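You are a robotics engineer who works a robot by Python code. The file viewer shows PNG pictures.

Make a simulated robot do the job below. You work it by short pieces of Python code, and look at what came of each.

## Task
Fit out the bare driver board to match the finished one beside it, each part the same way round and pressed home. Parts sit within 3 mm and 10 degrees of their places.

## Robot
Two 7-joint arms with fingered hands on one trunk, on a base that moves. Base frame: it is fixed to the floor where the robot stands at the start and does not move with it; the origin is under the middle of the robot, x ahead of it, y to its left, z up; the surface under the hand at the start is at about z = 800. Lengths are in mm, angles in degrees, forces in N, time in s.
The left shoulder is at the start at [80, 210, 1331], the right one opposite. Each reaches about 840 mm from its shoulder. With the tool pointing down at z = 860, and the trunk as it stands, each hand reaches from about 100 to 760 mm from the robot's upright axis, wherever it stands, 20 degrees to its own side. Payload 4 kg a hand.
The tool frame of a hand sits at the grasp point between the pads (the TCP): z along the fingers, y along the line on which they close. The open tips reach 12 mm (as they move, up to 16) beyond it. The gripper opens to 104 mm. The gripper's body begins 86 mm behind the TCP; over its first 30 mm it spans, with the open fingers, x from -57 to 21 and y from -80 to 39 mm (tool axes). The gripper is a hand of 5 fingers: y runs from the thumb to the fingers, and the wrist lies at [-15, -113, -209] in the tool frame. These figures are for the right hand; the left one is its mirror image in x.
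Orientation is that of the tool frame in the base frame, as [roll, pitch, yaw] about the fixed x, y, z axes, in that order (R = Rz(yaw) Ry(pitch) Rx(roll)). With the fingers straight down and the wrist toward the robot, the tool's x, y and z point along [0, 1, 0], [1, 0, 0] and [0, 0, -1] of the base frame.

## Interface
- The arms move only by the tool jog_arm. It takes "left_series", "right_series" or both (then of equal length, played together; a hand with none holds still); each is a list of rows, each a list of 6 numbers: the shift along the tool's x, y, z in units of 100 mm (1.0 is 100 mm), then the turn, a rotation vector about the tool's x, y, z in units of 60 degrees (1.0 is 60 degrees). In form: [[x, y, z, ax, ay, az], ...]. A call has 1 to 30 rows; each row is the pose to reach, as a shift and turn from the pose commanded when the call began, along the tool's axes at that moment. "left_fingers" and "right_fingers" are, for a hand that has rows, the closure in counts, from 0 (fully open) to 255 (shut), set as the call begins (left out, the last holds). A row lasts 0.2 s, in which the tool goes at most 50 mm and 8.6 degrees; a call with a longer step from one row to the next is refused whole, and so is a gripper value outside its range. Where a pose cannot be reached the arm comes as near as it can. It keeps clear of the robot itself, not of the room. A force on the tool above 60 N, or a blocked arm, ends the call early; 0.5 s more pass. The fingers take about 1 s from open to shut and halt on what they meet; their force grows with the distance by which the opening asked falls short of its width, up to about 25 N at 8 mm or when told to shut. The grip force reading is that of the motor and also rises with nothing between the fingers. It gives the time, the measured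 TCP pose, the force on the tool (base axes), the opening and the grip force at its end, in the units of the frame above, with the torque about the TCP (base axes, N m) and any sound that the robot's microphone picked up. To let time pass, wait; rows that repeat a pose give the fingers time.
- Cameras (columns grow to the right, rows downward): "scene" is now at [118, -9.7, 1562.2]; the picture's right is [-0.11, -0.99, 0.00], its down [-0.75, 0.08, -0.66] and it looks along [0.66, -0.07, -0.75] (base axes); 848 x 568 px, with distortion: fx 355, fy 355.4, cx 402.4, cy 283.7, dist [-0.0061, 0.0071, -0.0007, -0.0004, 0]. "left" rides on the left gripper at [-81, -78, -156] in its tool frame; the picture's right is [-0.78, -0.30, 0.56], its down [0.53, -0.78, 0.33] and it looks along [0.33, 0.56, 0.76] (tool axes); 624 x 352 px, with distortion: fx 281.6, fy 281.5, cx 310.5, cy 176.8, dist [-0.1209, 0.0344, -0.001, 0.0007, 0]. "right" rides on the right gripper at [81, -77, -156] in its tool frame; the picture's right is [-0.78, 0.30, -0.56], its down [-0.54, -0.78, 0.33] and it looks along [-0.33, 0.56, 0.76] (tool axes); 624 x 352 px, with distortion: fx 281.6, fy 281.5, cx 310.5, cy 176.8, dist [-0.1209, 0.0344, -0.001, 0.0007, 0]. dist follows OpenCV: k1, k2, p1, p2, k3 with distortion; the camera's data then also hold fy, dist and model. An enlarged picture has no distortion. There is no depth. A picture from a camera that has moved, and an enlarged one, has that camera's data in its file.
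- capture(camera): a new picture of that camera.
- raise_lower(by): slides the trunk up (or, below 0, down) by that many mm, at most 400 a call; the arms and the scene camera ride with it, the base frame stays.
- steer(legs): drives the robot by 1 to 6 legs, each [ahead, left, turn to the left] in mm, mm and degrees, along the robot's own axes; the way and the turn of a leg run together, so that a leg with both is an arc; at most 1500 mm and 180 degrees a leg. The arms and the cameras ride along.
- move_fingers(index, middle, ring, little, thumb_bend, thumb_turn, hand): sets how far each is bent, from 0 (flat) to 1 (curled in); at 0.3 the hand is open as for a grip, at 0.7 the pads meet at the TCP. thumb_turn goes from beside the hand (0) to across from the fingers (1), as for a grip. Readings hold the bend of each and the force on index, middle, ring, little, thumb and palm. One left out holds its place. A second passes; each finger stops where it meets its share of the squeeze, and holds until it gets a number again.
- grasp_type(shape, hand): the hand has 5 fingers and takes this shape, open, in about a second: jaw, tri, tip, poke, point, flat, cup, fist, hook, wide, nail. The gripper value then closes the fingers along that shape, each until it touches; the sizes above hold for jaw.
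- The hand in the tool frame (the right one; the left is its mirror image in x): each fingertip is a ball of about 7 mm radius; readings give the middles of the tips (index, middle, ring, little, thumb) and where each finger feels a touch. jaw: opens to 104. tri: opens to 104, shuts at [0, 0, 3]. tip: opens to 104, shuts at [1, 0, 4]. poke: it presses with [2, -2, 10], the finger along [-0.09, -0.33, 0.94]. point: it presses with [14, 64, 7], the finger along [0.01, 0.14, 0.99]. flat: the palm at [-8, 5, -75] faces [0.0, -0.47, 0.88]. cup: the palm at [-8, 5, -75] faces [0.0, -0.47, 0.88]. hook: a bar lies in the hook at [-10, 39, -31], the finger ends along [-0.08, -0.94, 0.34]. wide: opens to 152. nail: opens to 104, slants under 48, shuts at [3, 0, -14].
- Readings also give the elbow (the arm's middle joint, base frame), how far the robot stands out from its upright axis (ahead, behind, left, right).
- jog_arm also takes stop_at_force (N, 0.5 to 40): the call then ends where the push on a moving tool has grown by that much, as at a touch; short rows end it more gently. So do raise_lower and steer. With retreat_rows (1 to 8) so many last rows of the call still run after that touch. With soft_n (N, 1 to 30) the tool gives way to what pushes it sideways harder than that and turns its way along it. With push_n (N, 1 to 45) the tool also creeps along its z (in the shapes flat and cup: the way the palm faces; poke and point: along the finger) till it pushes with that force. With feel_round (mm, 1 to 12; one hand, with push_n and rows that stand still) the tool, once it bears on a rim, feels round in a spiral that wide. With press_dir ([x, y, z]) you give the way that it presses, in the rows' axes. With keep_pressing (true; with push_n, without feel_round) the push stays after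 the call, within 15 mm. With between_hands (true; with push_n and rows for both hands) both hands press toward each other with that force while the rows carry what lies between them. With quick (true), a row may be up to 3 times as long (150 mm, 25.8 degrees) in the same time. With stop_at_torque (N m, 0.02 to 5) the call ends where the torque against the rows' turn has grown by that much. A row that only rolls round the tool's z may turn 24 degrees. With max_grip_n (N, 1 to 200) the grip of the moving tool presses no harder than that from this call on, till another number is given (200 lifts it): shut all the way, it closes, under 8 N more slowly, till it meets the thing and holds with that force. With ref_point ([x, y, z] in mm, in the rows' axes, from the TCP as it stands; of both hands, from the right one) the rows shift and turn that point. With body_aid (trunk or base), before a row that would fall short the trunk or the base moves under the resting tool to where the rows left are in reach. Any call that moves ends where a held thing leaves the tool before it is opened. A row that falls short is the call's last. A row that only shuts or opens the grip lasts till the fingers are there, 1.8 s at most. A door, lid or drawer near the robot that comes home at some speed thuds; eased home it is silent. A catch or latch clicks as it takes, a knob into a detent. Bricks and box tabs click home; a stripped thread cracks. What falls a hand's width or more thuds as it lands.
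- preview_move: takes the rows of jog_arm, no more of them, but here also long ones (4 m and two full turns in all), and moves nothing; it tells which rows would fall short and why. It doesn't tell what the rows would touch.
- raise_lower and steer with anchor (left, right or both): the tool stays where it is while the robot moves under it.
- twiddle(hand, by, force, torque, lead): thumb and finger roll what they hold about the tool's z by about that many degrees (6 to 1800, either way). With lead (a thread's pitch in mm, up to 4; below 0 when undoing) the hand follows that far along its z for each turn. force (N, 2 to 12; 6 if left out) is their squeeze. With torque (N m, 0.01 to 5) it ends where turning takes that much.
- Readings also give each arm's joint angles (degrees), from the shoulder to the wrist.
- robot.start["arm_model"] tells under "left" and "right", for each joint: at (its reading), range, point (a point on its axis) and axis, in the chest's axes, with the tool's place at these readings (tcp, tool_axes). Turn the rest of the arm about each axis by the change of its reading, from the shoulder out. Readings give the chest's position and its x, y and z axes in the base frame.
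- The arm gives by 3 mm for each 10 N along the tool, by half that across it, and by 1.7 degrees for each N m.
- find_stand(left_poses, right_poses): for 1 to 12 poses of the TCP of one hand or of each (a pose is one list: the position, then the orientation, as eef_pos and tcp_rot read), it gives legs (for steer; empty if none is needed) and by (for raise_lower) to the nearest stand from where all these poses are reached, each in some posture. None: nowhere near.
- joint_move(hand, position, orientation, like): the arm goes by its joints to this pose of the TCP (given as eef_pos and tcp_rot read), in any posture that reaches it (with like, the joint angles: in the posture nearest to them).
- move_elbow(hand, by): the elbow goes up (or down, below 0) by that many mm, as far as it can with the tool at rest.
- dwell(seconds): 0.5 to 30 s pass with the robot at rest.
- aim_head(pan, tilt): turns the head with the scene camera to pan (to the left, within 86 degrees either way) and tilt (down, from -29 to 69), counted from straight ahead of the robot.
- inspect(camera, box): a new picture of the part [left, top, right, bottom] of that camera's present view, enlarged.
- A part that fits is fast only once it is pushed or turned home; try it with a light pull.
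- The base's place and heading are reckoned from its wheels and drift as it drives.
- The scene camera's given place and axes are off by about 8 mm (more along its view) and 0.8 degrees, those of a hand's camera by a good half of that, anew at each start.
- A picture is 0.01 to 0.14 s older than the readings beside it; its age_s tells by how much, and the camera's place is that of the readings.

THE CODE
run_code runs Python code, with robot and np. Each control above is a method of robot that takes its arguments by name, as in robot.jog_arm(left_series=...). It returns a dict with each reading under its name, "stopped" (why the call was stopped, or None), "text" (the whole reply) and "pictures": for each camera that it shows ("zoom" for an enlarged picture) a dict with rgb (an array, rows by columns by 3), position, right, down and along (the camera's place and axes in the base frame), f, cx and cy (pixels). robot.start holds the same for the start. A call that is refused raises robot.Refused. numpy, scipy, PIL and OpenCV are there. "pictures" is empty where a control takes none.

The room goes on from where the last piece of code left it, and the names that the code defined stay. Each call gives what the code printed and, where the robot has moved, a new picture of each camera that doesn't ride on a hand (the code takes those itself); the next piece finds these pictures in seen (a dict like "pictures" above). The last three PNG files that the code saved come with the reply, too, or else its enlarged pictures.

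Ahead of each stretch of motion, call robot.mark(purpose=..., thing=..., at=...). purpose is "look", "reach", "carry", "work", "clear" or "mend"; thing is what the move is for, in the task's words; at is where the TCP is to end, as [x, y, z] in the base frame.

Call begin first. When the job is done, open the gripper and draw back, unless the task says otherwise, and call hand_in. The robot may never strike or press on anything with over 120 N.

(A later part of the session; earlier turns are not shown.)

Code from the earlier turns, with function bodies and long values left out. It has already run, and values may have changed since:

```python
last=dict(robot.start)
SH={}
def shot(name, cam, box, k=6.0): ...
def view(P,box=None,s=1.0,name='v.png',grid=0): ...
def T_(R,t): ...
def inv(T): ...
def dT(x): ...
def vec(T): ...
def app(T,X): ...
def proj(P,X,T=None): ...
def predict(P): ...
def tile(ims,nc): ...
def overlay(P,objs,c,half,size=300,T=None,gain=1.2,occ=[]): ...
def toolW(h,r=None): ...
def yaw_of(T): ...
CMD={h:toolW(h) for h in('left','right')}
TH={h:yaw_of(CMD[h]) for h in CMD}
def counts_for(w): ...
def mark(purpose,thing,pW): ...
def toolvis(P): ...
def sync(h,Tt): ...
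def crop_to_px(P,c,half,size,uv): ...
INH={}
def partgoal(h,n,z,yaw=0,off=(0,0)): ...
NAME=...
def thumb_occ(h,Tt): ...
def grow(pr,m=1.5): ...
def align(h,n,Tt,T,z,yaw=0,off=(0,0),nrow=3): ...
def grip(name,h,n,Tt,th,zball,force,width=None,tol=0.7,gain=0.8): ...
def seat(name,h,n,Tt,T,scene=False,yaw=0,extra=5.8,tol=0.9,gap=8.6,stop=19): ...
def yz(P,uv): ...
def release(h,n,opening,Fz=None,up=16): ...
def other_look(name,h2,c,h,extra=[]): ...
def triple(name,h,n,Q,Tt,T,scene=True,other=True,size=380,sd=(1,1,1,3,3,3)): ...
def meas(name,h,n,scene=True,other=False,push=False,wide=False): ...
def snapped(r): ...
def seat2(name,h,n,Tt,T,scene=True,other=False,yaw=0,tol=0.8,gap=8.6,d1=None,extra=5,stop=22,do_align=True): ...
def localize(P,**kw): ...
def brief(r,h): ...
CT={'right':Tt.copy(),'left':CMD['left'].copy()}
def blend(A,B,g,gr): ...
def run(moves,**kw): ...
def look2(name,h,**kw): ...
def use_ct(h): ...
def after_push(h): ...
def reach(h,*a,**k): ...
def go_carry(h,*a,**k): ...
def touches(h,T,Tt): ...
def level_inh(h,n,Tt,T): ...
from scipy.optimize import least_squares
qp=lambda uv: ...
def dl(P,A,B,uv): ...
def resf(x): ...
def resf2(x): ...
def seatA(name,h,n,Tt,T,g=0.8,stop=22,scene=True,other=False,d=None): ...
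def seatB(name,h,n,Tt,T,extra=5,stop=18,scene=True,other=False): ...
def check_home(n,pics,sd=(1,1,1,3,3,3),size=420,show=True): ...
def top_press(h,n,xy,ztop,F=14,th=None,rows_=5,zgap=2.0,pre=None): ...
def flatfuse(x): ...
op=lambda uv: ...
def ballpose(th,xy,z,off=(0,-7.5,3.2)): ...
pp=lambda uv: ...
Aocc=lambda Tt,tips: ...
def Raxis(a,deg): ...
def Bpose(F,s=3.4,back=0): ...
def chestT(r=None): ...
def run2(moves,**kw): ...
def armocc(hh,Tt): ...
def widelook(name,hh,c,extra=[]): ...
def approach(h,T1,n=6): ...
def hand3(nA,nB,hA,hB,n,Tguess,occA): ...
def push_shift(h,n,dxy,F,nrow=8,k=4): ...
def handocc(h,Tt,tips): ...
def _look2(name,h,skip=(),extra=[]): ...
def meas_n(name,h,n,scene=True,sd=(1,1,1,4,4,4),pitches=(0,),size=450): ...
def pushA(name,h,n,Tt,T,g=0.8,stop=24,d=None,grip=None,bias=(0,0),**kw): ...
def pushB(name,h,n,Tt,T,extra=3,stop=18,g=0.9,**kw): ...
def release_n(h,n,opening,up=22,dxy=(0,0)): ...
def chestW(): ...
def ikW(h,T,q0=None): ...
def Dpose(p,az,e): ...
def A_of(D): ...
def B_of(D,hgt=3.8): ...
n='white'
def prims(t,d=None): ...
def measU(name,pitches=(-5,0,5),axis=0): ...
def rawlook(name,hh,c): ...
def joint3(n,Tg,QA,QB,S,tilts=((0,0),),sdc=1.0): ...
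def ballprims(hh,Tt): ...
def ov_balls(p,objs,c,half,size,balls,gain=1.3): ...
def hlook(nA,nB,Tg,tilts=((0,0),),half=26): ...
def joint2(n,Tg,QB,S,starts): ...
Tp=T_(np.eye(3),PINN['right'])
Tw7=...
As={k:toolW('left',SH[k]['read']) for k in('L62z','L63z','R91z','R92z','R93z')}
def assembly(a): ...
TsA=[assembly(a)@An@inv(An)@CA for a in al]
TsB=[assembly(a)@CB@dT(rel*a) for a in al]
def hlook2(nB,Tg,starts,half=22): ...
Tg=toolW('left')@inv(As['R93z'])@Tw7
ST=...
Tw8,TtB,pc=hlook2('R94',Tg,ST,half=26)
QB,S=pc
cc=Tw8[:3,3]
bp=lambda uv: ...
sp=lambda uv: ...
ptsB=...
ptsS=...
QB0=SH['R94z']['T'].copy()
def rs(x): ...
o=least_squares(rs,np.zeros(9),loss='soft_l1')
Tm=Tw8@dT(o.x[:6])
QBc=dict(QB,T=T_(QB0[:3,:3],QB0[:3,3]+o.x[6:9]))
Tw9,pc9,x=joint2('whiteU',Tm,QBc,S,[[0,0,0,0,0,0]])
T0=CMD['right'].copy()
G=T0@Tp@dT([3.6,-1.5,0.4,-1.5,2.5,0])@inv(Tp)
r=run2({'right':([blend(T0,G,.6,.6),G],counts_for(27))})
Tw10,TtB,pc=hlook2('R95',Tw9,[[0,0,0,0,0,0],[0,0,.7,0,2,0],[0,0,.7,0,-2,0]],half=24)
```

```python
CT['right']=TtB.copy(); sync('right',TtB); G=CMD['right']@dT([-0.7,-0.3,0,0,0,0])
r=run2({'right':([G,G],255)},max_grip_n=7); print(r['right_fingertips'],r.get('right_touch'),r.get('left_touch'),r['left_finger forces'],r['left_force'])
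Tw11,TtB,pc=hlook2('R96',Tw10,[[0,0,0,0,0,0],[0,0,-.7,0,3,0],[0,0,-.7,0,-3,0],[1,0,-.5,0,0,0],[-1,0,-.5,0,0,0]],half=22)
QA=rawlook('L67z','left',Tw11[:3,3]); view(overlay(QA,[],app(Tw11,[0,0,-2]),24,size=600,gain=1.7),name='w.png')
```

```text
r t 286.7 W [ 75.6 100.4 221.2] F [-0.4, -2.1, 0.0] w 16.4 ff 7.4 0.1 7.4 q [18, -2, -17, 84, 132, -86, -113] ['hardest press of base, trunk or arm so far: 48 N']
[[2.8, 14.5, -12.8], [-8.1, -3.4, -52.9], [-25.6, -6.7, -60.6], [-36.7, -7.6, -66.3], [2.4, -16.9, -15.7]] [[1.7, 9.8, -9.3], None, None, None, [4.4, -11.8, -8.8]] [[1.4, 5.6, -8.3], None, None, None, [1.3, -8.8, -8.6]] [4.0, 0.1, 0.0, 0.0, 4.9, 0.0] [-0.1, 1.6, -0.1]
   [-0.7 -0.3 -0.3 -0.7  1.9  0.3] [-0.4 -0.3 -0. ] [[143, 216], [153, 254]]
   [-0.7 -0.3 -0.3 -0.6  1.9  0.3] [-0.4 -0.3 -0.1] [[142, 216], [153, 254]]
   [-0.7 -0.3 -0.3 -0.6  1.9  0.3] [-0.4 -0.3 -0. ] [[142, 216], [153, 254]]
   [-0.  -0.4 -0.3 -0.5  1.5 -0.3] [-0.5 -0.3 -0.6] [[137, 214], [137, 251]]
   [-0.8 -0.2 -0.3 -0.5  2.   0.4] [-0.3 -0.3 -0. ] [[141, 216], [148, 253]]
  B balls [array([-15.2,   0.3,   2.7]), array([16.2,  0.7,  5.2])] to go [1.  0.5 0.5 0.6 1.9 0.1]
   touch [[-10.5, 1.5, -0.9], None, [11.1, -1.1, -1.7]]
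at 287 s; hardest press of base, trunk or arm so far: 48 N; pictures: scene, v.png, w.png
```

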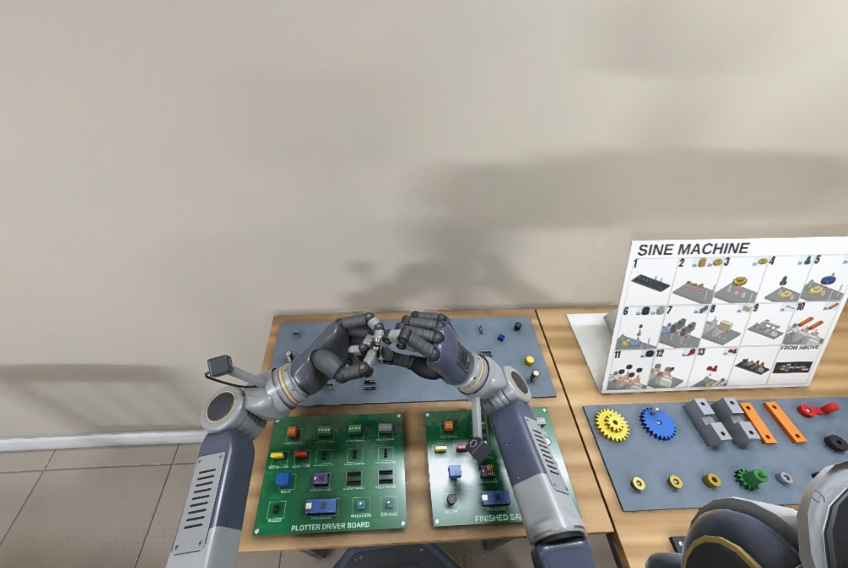

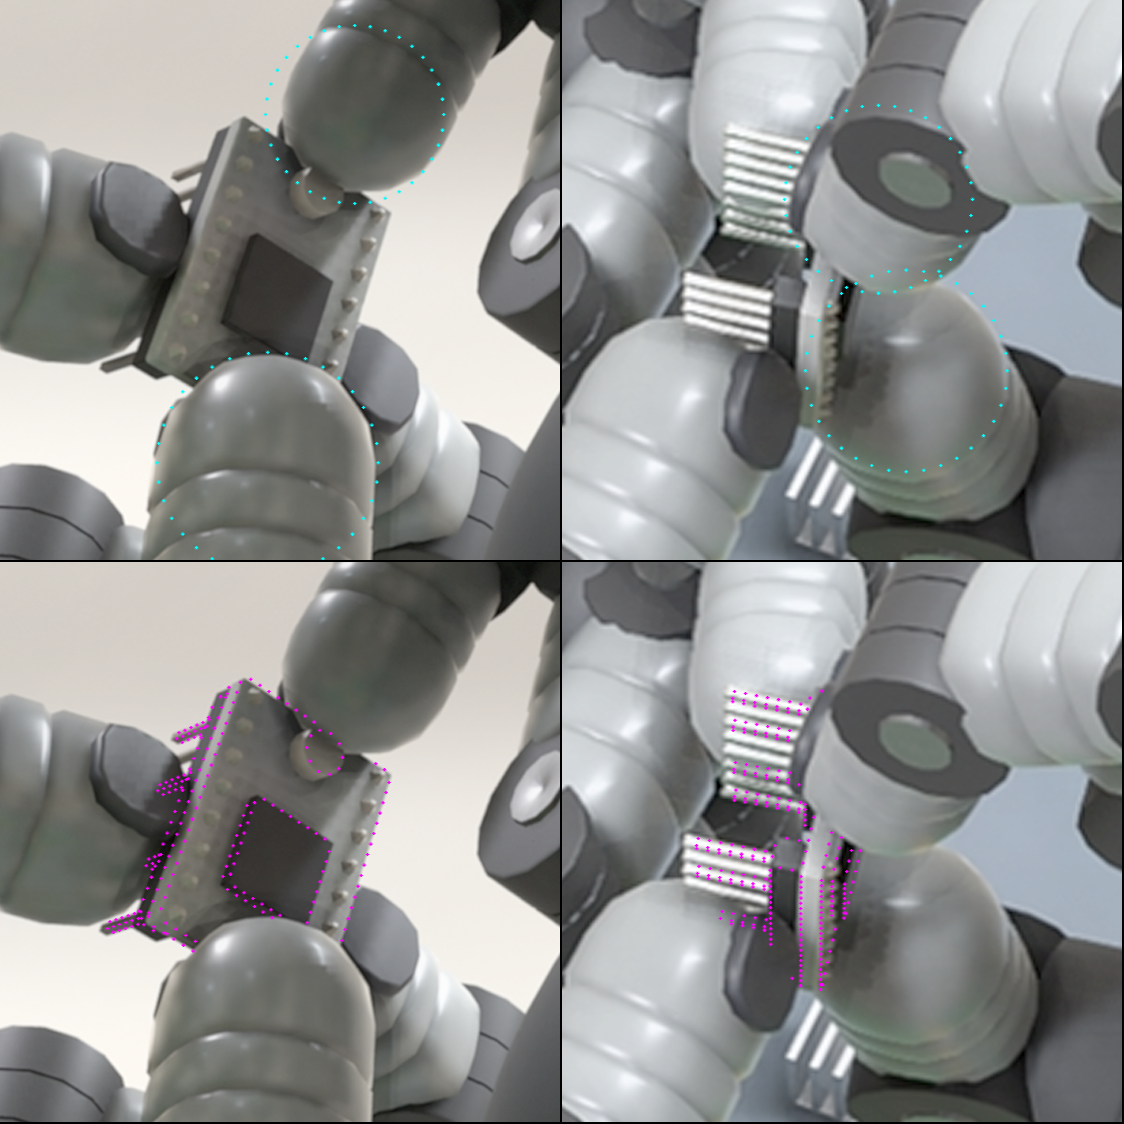

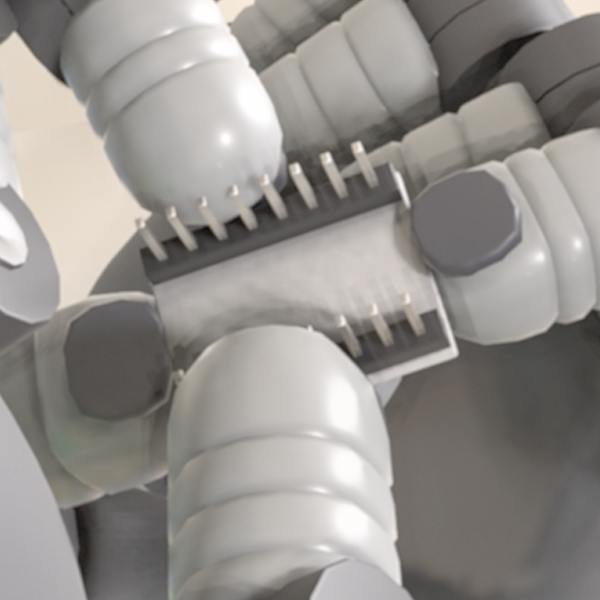

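```python
T0=CMD['right'].copy(); G=T0@Tp@dT([0,0,2.2,-1.0,0,0])@inv(Tp); assert app(G,[-15,-113,-209])[2]>88
r=run2({'right':([G]*4,None)}); print(r['right_fingertips'],r.get('right_touch'),r.get('left_touch'),r['left_finger forces'],r['left_force'])
Tw12,TtB,pc=hlook2('R97',Tw11,[[0,0,0,0,0,0],[0,0,-1,0,3,0],[0,0,-1,0,-3,0],[1,0,-1,0,0,0],[-1,0,-1,0,0,0],[0,0,-2,0,0,0]],half=22)
QA=rawlook('L68z','left',Tw12[:3,3]); view(overlay(QA,[],app(Tw12,[0,0,-2]),24,size=600,gain=1.7),name='w.png')
```

```text
r t 288.0 W [ 74.  100.5 221.8] F [0.0, -4.6, -0.3] w 16.0 ff 9.3 0.1 9.8 q [17, -2, -18, 83, 133, -86, -114] ['hardest press of base, trunk or arm so far: 48 N']
[[2.8, 14.5, -12.8], [-8.9, -3.0, -55.2], [-25.8, -5.5, -62.2], [-36.6, -6.4, -66.6], [4.0, -16.3, -16.4]] [[1.9, 10.5, -10.1], None, None, None, [3.7, -12.2, -9.9]] [[1.0, 6.0, -7.5], None, None, None, [0.3, -9.6, -7.7]] [7.2, 0.0, 0.1, 0.1, 8.2, 0.0] [0.0, 3.0, 0.2]
   [ 0.3  0.4 -0.6 -1.3  1.3  0.7] [1.  0.9 0.5] [[117, 211], [85, 221]]
   [ 0.   0.2 -1.3 -1.   2.2  0.5] [0.7 0.5 0.3] [[100, 207], [100, 224]]
   [ 0.4  0.2 -1.8  0.1 -3.2 -1. ] [0.2 0.6 0.3] [[124, 197], [128, 233]]
   [ 0.8  0.1 -1.4 -0.6  2.5  1.9] [0.7 0.3 0.3] [[105, 199], [109, 227]]
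   [-0.2  0.3 -1.2 -0.6  2.7  1.8] [0.8 0.7 0.6] [[112, 205], [101, 219]]
   [-0.   0.2 -1.8  0.3 -2.8 -0.5] [0.5 0.4 0.5] [[126, 199], [140, 233]]
  B balls [array([-14.6,   0.1,   4.1]), array([16.4, -0.8,  5.3])] to go [1.  0.  1.  4.5 1.6 0.8]
   touch [[-10.8, 1.1, 1.2], None, [11.8, -0.3, -0.8]]
at 288 s; hardest press of base, trunk or arm so far: 48 N; pictures: scene, v.png, w.png
```

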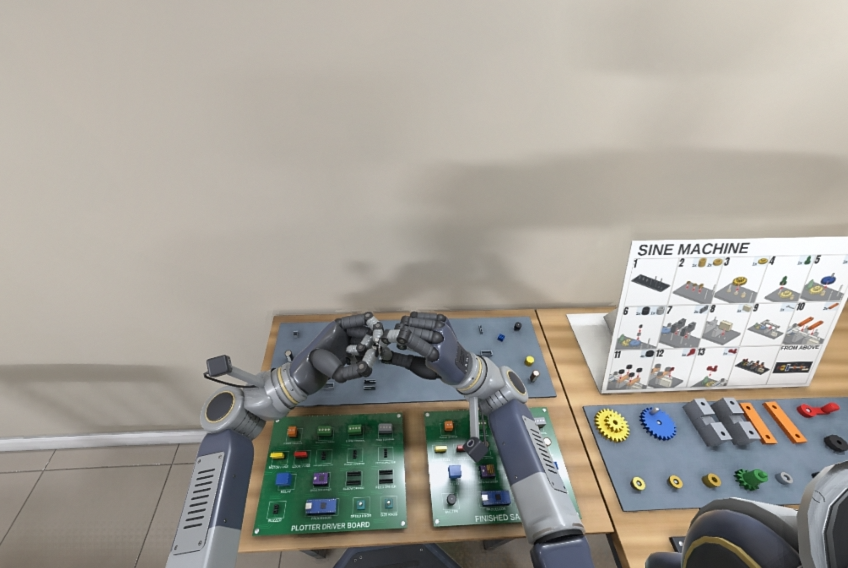

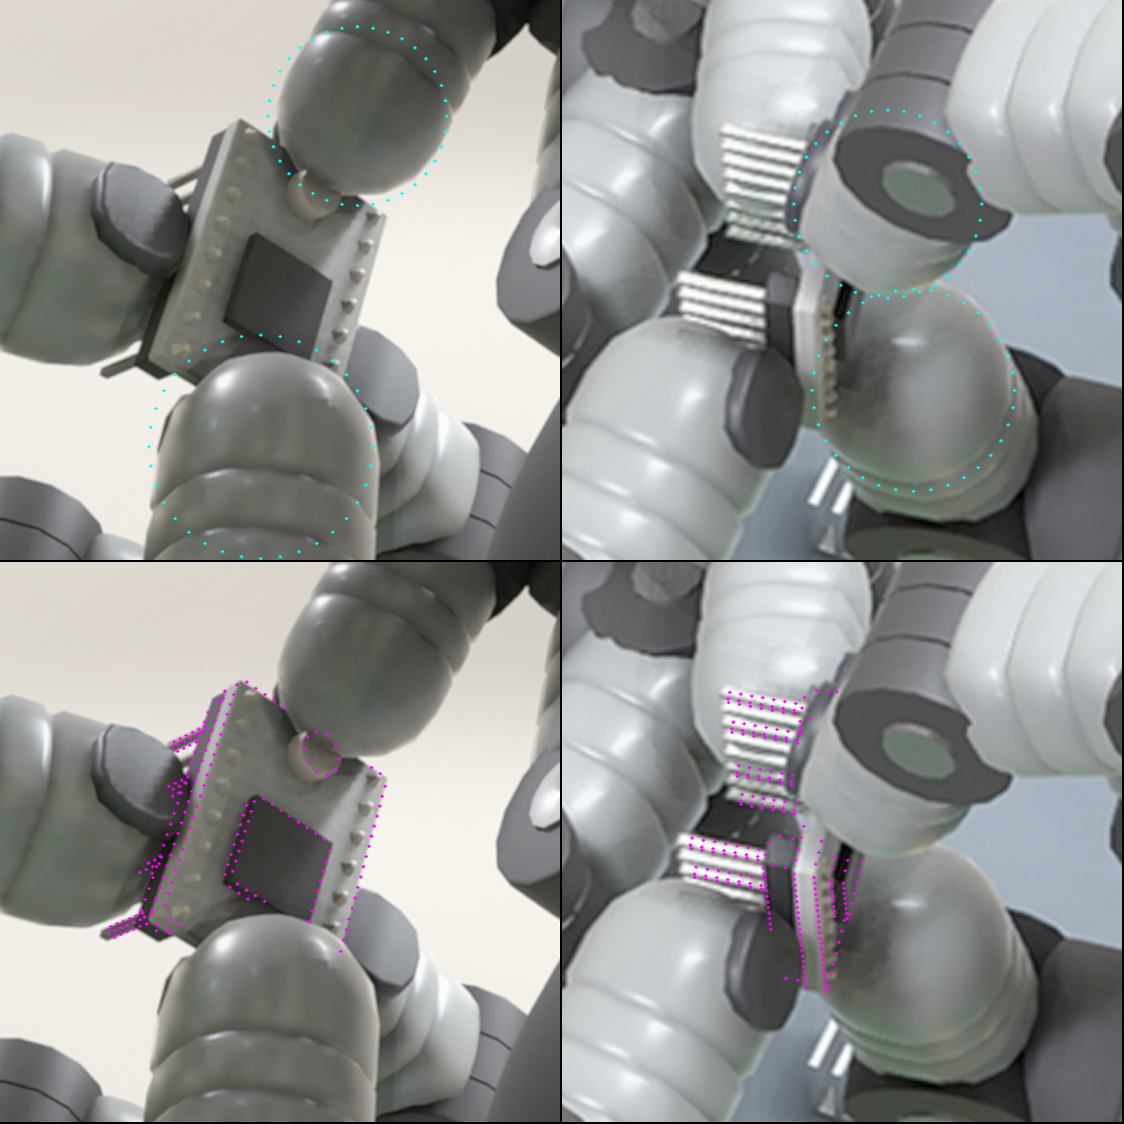

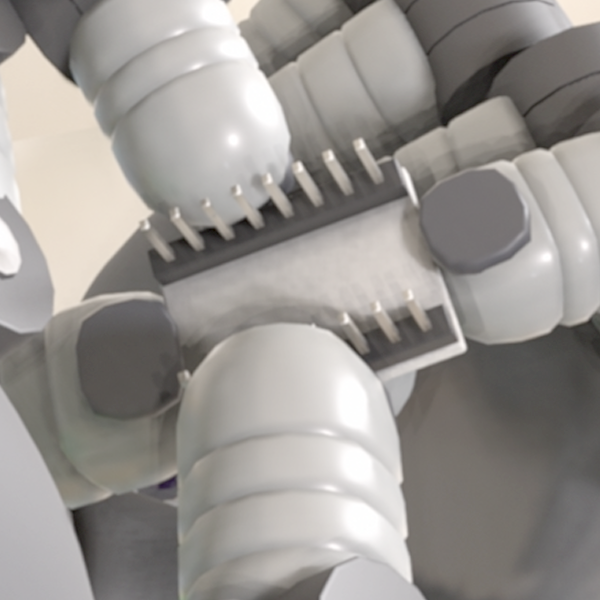

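```python
T0=CMD['right'].copy(); G=T0@dT([0,0,3.2,0,0,0]); assert app(G,[-15,-113,-209])[2]>88
r=run2({'right':([G]*2,255)},max_grip_n=4); print(r['right_fingertips'],r.get('right_touch'),r['left_finger forces'],r['left_force'])
r=run2({'right':([G]*3,255)},max_grip_n=9); print(r['right_fingertips'],r.get('right_touch'),r.get('left_touch'),r['left_finger forces'],r['left_force'])
Tg=toolW('right')@inv(toolW('right',SH['R97z']['read']))@Tw12
Tw13,TtB,pc=hlook2('R98',Tg,[[0,0,0,0,0,0],[0,0,1,0,3,0],[0,0,1,0,-3,0],[1,0,1,0,0,0],[-1,0,1,0,0,0],[0,0,2,0,0,0]],half=22)
QA=rawlook('L69z','left',Tw13[:3,3]); view(overlay(QA,[],app(Tw13,[0,0,-2]),24,size=600,gain=1.7),name='w.png')
```

```text
r t 288.6 W [ 74.1 101.8 221.3] F [-1.1, -5.5, -0.3] w 16.7 ff 8.1 0.1 11.8 q [17, -2, -18, 83, 133, -85, -115] ['hardest press of base, trunk or arm so far: 48 N']
[[2.9, 15.6, -14.3], [-8.7, -3.1, -55.7], [-25.1, -5.5, -63.2], [-36.9, -6.2, -68.8], [2.8, -17.2, -15.8]] [[2.6, 9.9, -9.5], None, None, None, [4.2, -12.3, -9.5]] [9.1, 0.0, 0.0, 0.0, 10.6, 0.1] [1.0, 6.6, 1.1]
r t 289.3 W [ 74.  101.9 221.3] F [-1.0, -7.2, -0.2] w 16.7 ff 8.2 0.1 11.8 q [17, -2, -18, 83, 133, -85, -115] ['hardest press of base, trunk or arm so far: 48 N']
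[[2.9, 15.6, -14.3], [-9.2, -3.5, -54.3], [-25.3, -6.4, -61.6], [-36.3, -6.6, -67.9], [2.8, -17.2, -15.8]] [[1.1, 9.2, -9.7], None, None, None, [3.2, -10.9, -10.0]] [[1.0, 5.7, -8.1], None, None, None, [-0.5, -9.1, -8.8]] [9.1, 0.0, 0.1, 0.0, 10.5, 0.1] [1.3, 6.1, 1.0]
   [-1.1 -0.8 -0.3  1.9 -0.9  1.2] [ 0.5  0.1 -0.2] [[89, 221], [120, 262]]
   [-0.3  0.1  0.4 -3.   2.4  1.2] [-0.1  0.2 -0. ] [[67, 219], [96, 259]]
   [ 0.  -0.5  2.   4.4 -3.6  1.7] [0.7 0.6 0.2] [[69, 222], [86, 238]]
   [ 0.4 -1.6  2.1  8.3 -1.3 -0.8] [0.4 0.1 0.1] [[86, 220], [76, 234]]
   [-0.4 -0.3  1.1  2.6  0.7 -1. ] [0.2 0.9 0.5] [[84, 216], [90, 243]]
   [-0.1  0.1  2.1 -0.5 -1.4  2.3] [0.5 0.9 0.5] [[68, 233], [75, 238]]
  B balls [array([-15.6,   0.3,   5.7]), array([17.2,  0.2,  4.1])] to go [ 0.5 -0.2  0.7  5.4 -0.3 -0.4]
   touch [[-9.6, 2.0, 0.5], None, [10.4, -0.2, -1.1]]
at 289 s; hardest press of base, trunk or arm so far: 48 N; pictures: scene, v.png, w.png
```

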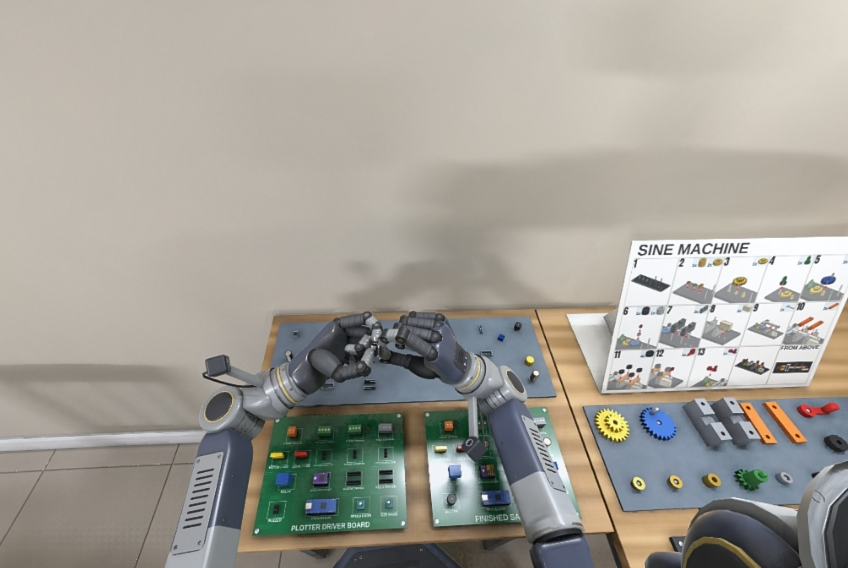

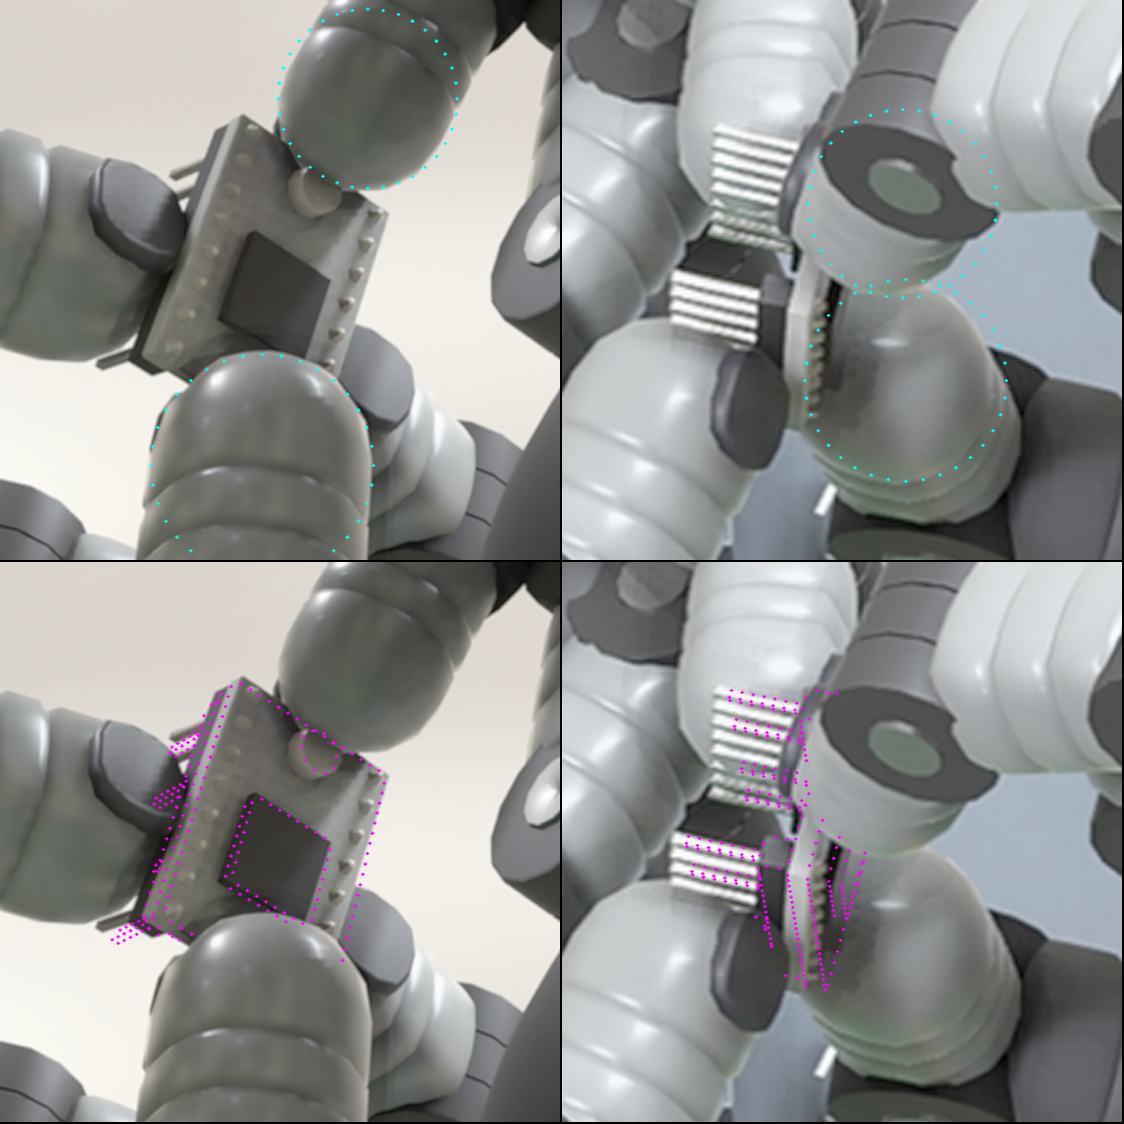

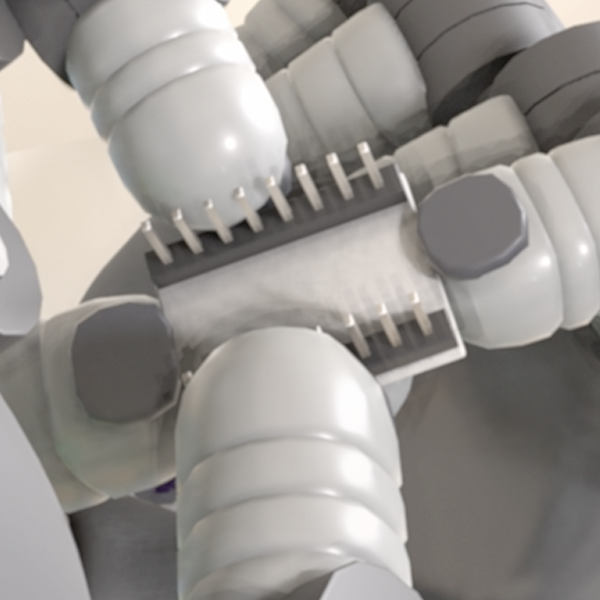

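```python
G=CMD['right']@dT([0,0,-1.0,0,0,0])
r=run2({'right':([G]*4,255)},max_grip_n=16); print(r['right_fingertips'],r.get('right_touch'),r.get('left_touch'),r['left_finger forces'],r['left_force'])
QA=rawlook('L70z','left',Tw13[:3,3]); S=rawlook('SR99','scene',Tw13[:3,3]); QB=rawlook('R99z','right',Tw13[:3,3])
view(tile([overlay(QA,[],app(Tw13,[0,0,-2]),24,size=520,gain=1.7),overlay(S,[],app(Tw13,[0,0,0]),22,size=520,gain=1.7),overlay(QB,[],app(Tw13,[0,0,0]),22,size=520,gain=1.7)],3))
```

```text
r t 290.2 W [ 74.6 101.5 221.2] F [-1.0, -6.3, -1.2] w 16.4 ff 7.7 0.0 11.3 q [17, -2, -18, 83, 133, -85, -115] ['hardest press of base, trunk or arm so far: 48 N']
[[2.9, 15.6, -14.3], [-8.9, -3.9, -51.6], [-24.5, -5.2, -60.3], [-36.4, -7.5, -65.8], [2.8, -17.2, -15.8]] [[1.5, 10.4, -9.7], None, None, None, [2.9, -12.3, -9.8]] [[1.0, 6.2, -8.5], None, None, None, [-0.2, -8.9, -7.7]] [8.9, 0.0, 0.0, 0.1, 9.9, 0.1] [0.8, 5.8, 0.5]
at 290 s; hardest press of base, trunk or arm so far: 48 N; pictures: scene, v.png
```

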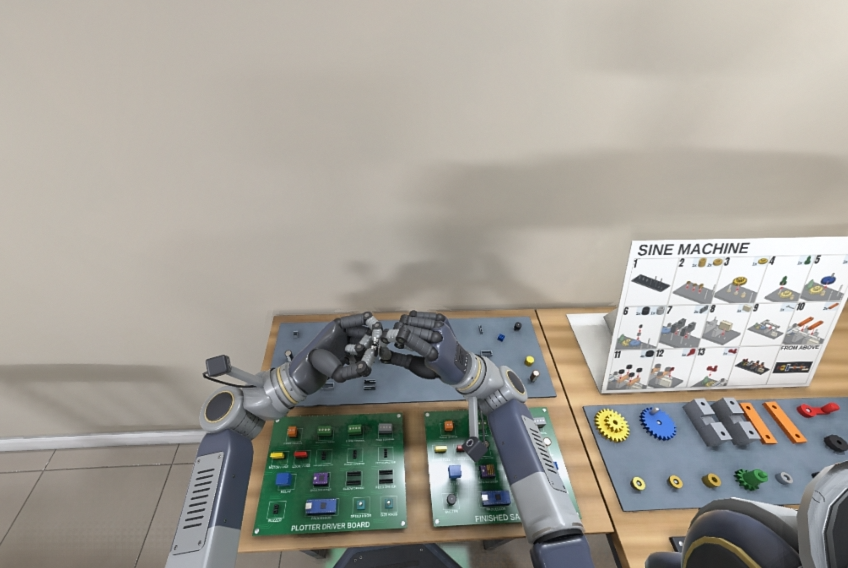

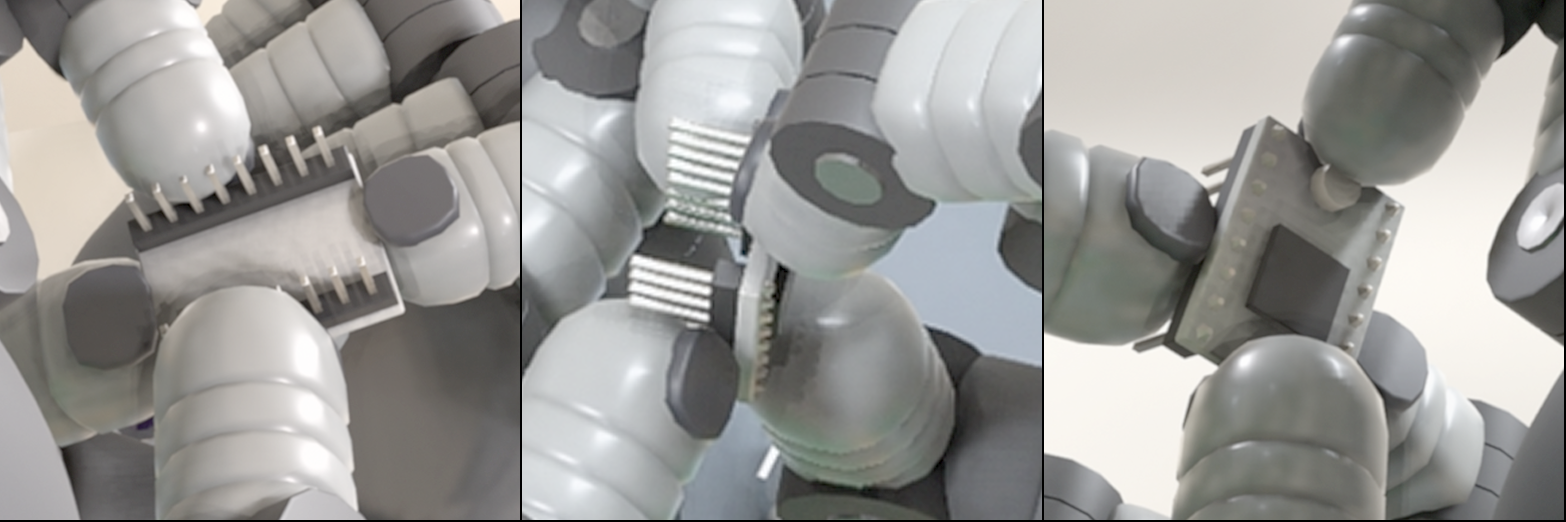

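```python
G=CMD['right'].copy()
r=run2({'right':([G]*4,counts_for(7))},max_grip_n=16); print(r['right_fingertips'],r.get('right_touch'),r.get('left_touch'),r['left_finger forces'],r['left_force'],r['right_gripper_force'],r['right_bend'])
QA=rawlook('L71z','left',Tw13[:3,3]); S=rawlook('SR100','scene',Tw13[:3,3]); QB=rawlook('R100z','right',Tw13[:3,3])
view(tile([overlay(QA,[],app(Tw13,[0,0,-2]),24,size=520,gain=1.7),overlay(S,[],app(Tw13,[0,0,0]),22,size=520,gain=1.7),overlay(QB,[],app(Tw13,[0,0,0]),22,size=520,gain=1.7)],3))
for k in ['R82z','R83z','R85z','R86z','R96z','R97z','R98z','R99z']: rd=SH[k]['read']; print(k,rd['right_gripper_width'],rd['right_gripper_force'],rd['right_bend'],rd['right_finger forces'])
```

```text
r t 292.1 W [ 75.5 101.1 220.7] F [-1.1, -2.4, 0.3] w 16.0 ff 6.6 0.0 10.3 q [17, -2, -18, 83, 133, -86, -114] ['hardest press of base, trunk or arm so far: 48 N']
[[2.9, 15.6, -14.3], [-8.9, -3.9, -51.6], [-24.5, -5.2, -60.3], [-36.4, -7.5, -65.8], [2.8, -17.2, -15.8]] [[1.9, 9.6, -10.4], None, None, None, [4.3, -12.0, -9.2]] [[0.3, 5.9, -8.2], None, None, None, [0.6, -9.2, -8.6]] [7.8, 0.1, 0.1, 0.0, 7.3, 0.1] [0.5, 2.3, -0.3] 5.3 [0.73, 0.96, 0.98, 0.99, 0.5, 1.0]
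R82z 15.6 5.3 [0.74, 0.96, 0.97, 0.99, 0.5, 1.0] [5.6, 0.0, 0.1, 0.1, 5.1, 0.0]
R83z 13.0 5.3 [0.73, 0.98, 1.0, 1.0, 0.5, 1.0] [6.7, 0.1, 0.0, 0.1, 5.8, 0.0]
R85z 13.3 5.1 [0.73, 0.98, 1.0, 1.0, 0.5, 1.0] [8.1, 0.1, 0.0, 0.1, 7.1, 0.1]
R86z 14.0 4.8 [0.73, 0.97, 0.99, 1.0, 0.5, 1.0] [18.3, 0.0, 0.0, 0.1, 13.2, 0.0]
R96z 16.4 4.9 [0.73, 0.97, 0.98, 0.99, 0.5, 1.0] [7.4, 0.1, 0.1, 0.0, 7.4, 0.1]
R97z 16.0 4.8 [0.73, 0.98, 0.99, 1.0, 0.5, 1.0] [9.3, 0.1, 0.1, 0.1, 9.8, 0.0]
R98z 16.7 4.7 [0.73, 0.98, 1.0, 1.0, 0.5, 1.0] [8.2, 0.1, 0.0, 0.0, 11.8, 0.0]
R99z 16.4 4.8 [0.73, 0.96, 0.98, 0.99, 0.5, 1.0] [7.7, 0.0, 0.0, 0.1, 11.3, 0.0]
at 292 s; hardest press of base, trunk or arm so far: 48 N; pictures: scene, v.png
```

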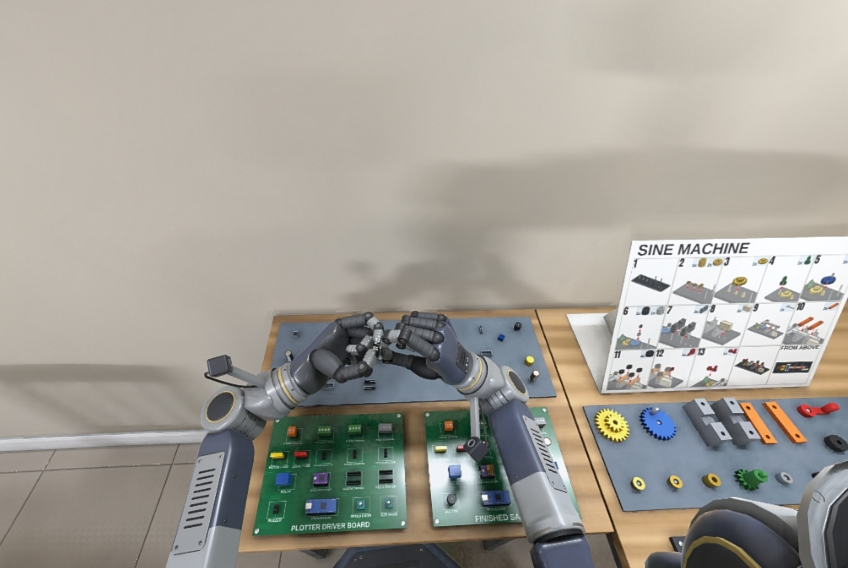

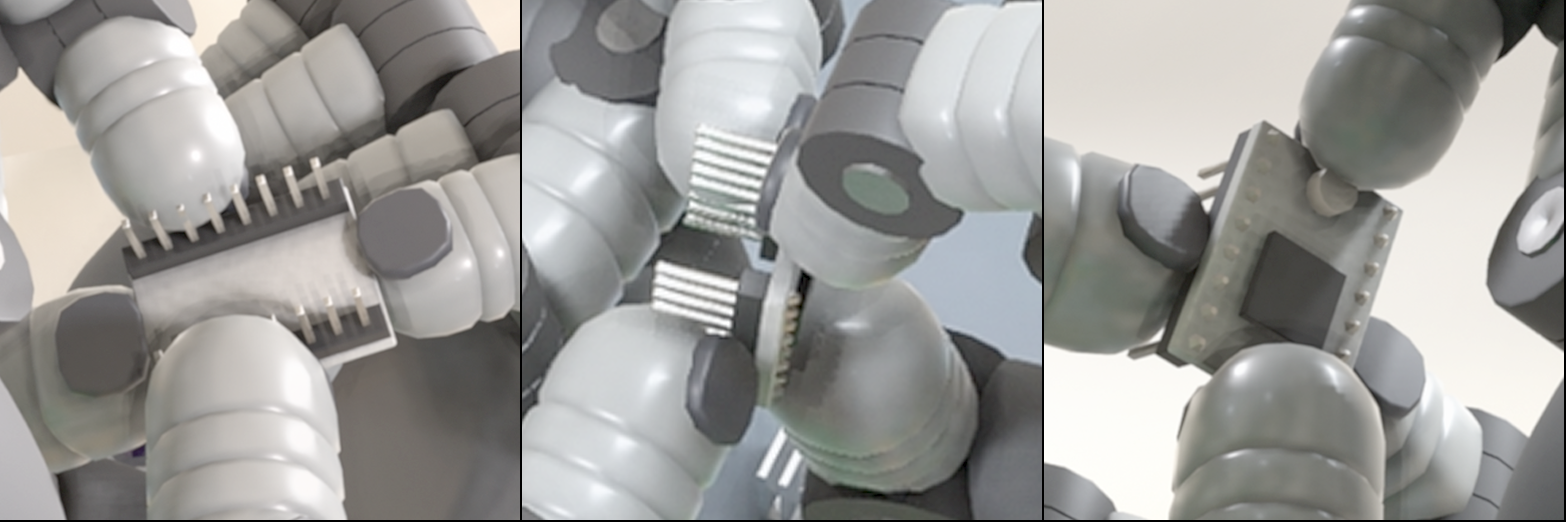

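```python
T0=CMD['left'].copy(); Ts=[T0,T0@dT([0,0,-3,0,0,0]),T0@dT([0,0,-14,0,0,0]),T0@dT([0,0,-28,0,0,0])]
print(app(Ts[-1],[15,-113,-209])); mark('clear',NAME['white'],Ts[-1][:3,3])
r=run2({'left':(Ts,counts_for(24))}); print(r['right_fingertips'],r.get('right_touch'),r['right_finger forces'],r['right_gripper_width'])
Tg=toolW('right')@inv(toolW('right',SH['R97z']['read']))@Tw12
Tw14,TtB,pc=hlook2('R101',Tg,[[0,0,0,0,0,0],[0,0,0,0,5,0],[0,0,0,0,-5,0],[1,0,0,0,0,0],[-1,0,0,0,0,0],[0,0,-1,0,0,0],[0,0,0,5,0,0],[0,0,0,-5,0,0]],half=22)
QA=rawlook('L72z','left',Tw14[:3,3]); view(overlay(QA,[],app(Tw14,[0,0,-2]),24,size=600,gain=1.7),name='w.png')
```

```text
[-152.23   48.39  125.15]
l t 294.2 W [ 62.  102.1 210.6] F [-0.2, -0.8, 0.4] w 24.1 ff 0.1 0.0 0.0 q [18, -1, -15, 89, 107, -77, 1] ['hardest press of base, trunk or arm so far: 48 N']
[[3.4, 15.9, -11.8], [-8.9, -3.9, -51.6], [-24.5, -5.2, -60.3], [-36.0, -8.2, -65.0], [3.0, -16.5, -14.7]] [[1.8, 10.8, -7.0], None, None, None, [-1.1, -10.5, -6.4]] [8.2, 0.0, 0.0, 0.0, 4.9, 0.0] 13.7
   [ 0.4  0.  -0.3  1.   0.4  0.2] [1.9 0.3 0.1] [[113, 230], [94, 249]]
   [ 0.4  0.4 -0.6 -2.9  6.7  1.4] [1.4 1.  0.6] [[88, 228], [109, 259]]
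   [ 0.8  0.2 -0.3  0.9 -3.2  0.4] [1.5 0.6 0.4] [[97, 227], [93, 254]]
   [ 1.2  0.1 -0.2  2.1 -0.7  0.6] [1.7 0.5 0.2] [[105, 216], [93, 243]]
   [-0.8 -0.1 -0.4  0.7 -1.3 -0.6] [1.6 0.3 0. ] [[105, 231], [94, 252]]
   [ 0.6 -0.1 -1.6  1.   3.8  1.5] [ 1.2 -0.1 -0.2] [[115, 221], [122, 266]]
   [ 0.6  0.5 -0.4  2.2 -1.1 -0.2] [2.1 0.6 0.4] [[110, 220], [87, 250]]
   [ 0.3  0.2 -0.8 -6.6  3.7  1.9] [ 1.3 -0.1  0.1] [[89, 228], [115, 264]]
  B balls [array([-16.2,  -0.6,   3.8]), array([16.2, -0.6,  6.4])] to go [ 0.3  0.9  2.6  0.6  0.9 -0.6]
   touch [[-11.1, 1.0, -1.0], None, [10.2, 3.7, -1.8]]
at 294 s; hardest press of base, trunk or arm so far: 48 N; pictures: scene, v.png, w.png
```

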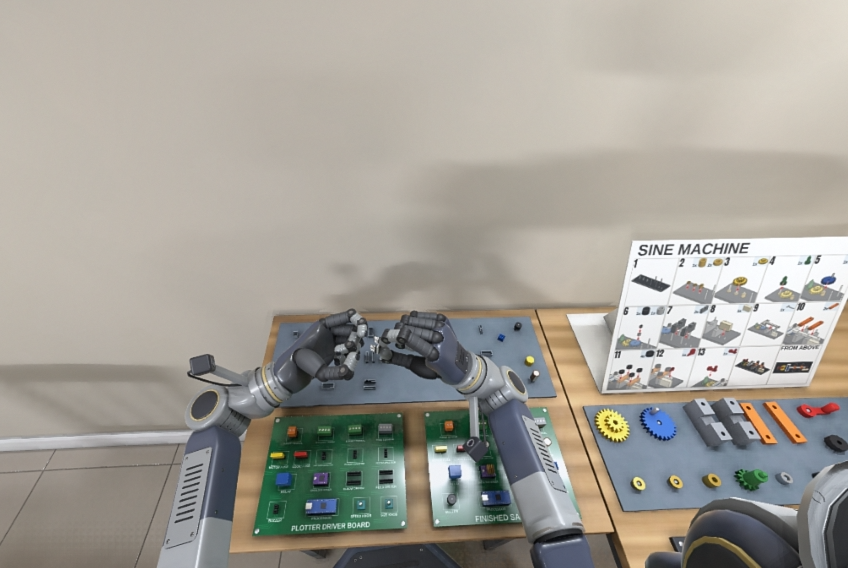

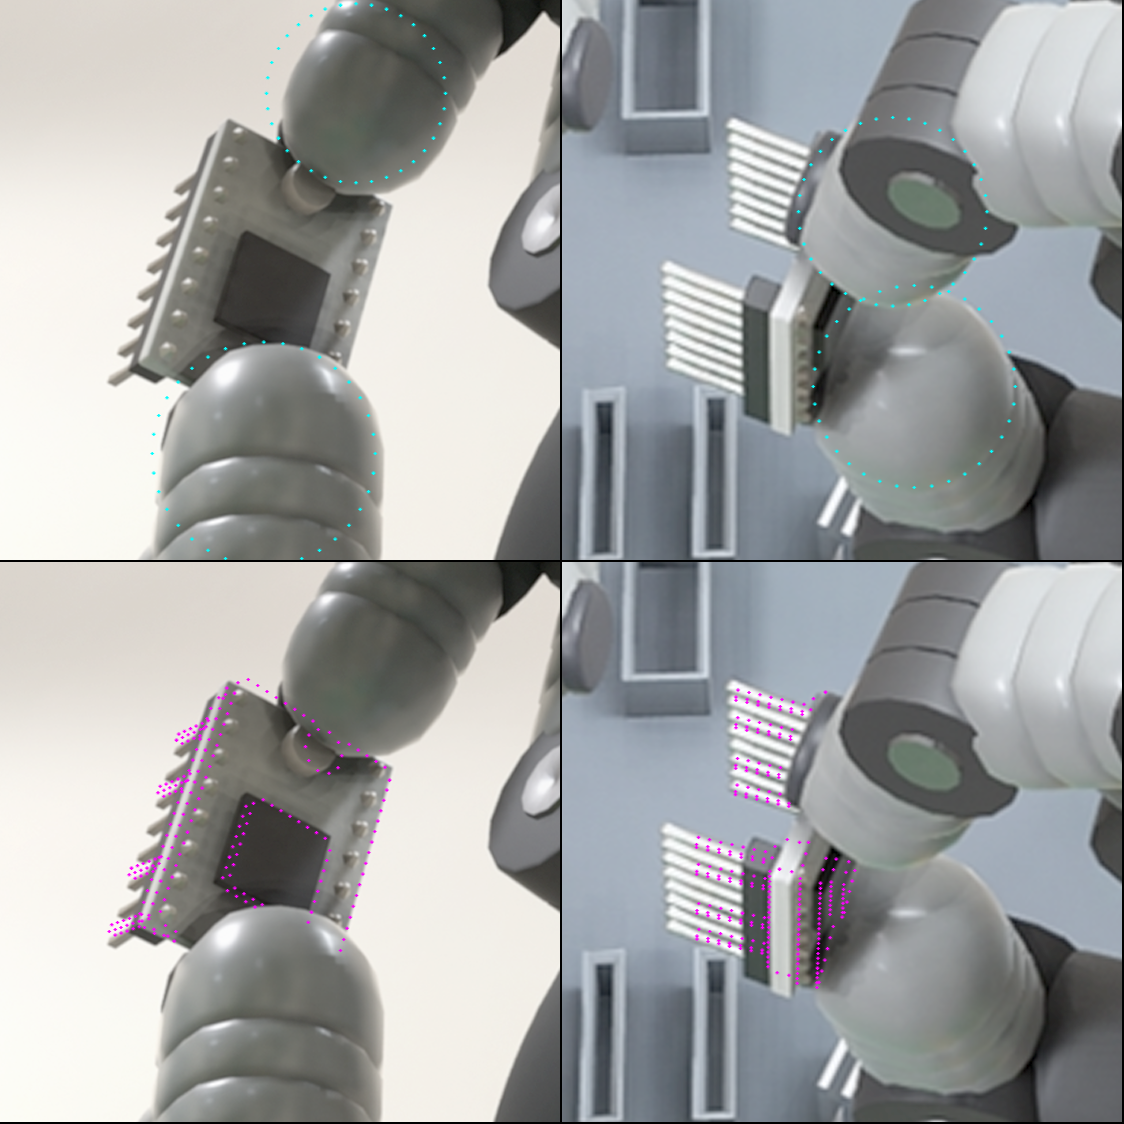

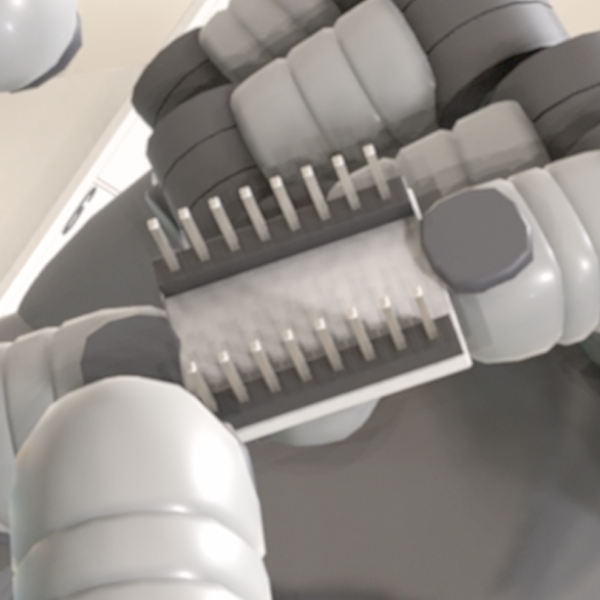

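```python
QB,S=pc; cc=Tw14[:3,3]
bp=lambda uv: crop_to_px(QB,cc,22,560,uv); sp=lambda uv: crop_to_px(S,cc,22,560,np.array(uv)-[562,0])
ptsB=[((-11.05,-8.05,0),(231,120)),((-11.05,8.05,0),(391,206)),((11.05,-8.05,0),(146,366)),((-1.87,-3.9,1),(247,232)),((-1.87,3.9,1),(329,275)),((5.95,-3.9,1),(219,318))]
ptsS=[((-11.05,-8.05,0),(791,320)),((-11.05,-8.05,-1.6),(771,314)),((11.05,-8.05,0),(793,435)),((-8.89,-6.35,-10.8),(665,264)),((8.89,-6.35,-10.8),(669,362)),((-8.89,6.35,-10.8),(729,121)),((8.89,6.35,-10.8),(731,223))]
QB0=SH['R101z']['T'].copy(); Tw8=Tw14
o=least_squares(rs,np.zeros(9),loss='soft_l1'); print(o.x.round(1),(rs(o.x)*0.2).round(1))
Tm=Tw14@dT(o.x[:6]); QBc=dict(QB,T=T_(QB0[:3,:3],QB0[:3,3]+o.x[6:9]))
Tw15,pc9,x=joint2('whiteU',Tm,QBc,S,[[0,0,0,0,0,0]]); TtB=toolvis(pc9[0])
print('B balls',[app(inv(Tw15)@TtB,last['right_fingertips'][i]).round(1) for i in(0,4)],'to go',vec(inv(TtB)@B_of(Tw15)).round(1))
view(tile([ov_balls(p,[(Tw15,prims('drvU'))],Tw15[:3,3],22,600,ballprims('right',TtB),gain=1.5) for p in pc9],2))
INH['right']=inv(TtB)@Tw15; CT['right']=TtB.copy(); CT['right'][:3,3]=(TtB[:3,3]+toolW('right')[:3,3])/2; use_ct('right'); print(TH['right'])
Tg=partgoal('right','white',26); print(Tg[:3,3],yaw_of(Tg),np.degrees(Tg[:2,2]),app(Tg,[-15,-113,-209]),app(Tg,[81,-77,-156]))
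```

```text
[-0.4 -1.1 -0.9  7.8 -1.  -0.3  0.4 -0.8  0.1] [-0.2 -0.3  0.2  0.   0.  -0.5 -0.   0.1  0.   0.1 -0.1  0.2 -0.1 -0.  -0.  -0.1 -0.1 -0.   0.2  0.2  0.2 -0.1 -0.1  0.4 -0.  -0.   0.1 -0.1  0. ]
   [-0.5 -0.3  0.1  0.6  0.2  0.4] [ 0.6 -0.8 -0.2] [[139, 213], [178, 273]]
B balls [array([-15.5,   0.1,   5. ]), array([17. ,  0.4,  7.1])] to go [-1.2  1.4  3.1  1.4 -7.5 -0.8]
204.80711955141362
[ 84.13 -16.32  18.48] 89.116877125977 [-1.43 -7.46] [202.5   24.02 221.05] [164.02 -77.5  181.89]
at 294 s; hardest press of base, trunk or arm so far: 48 N; pictures: v.png
```

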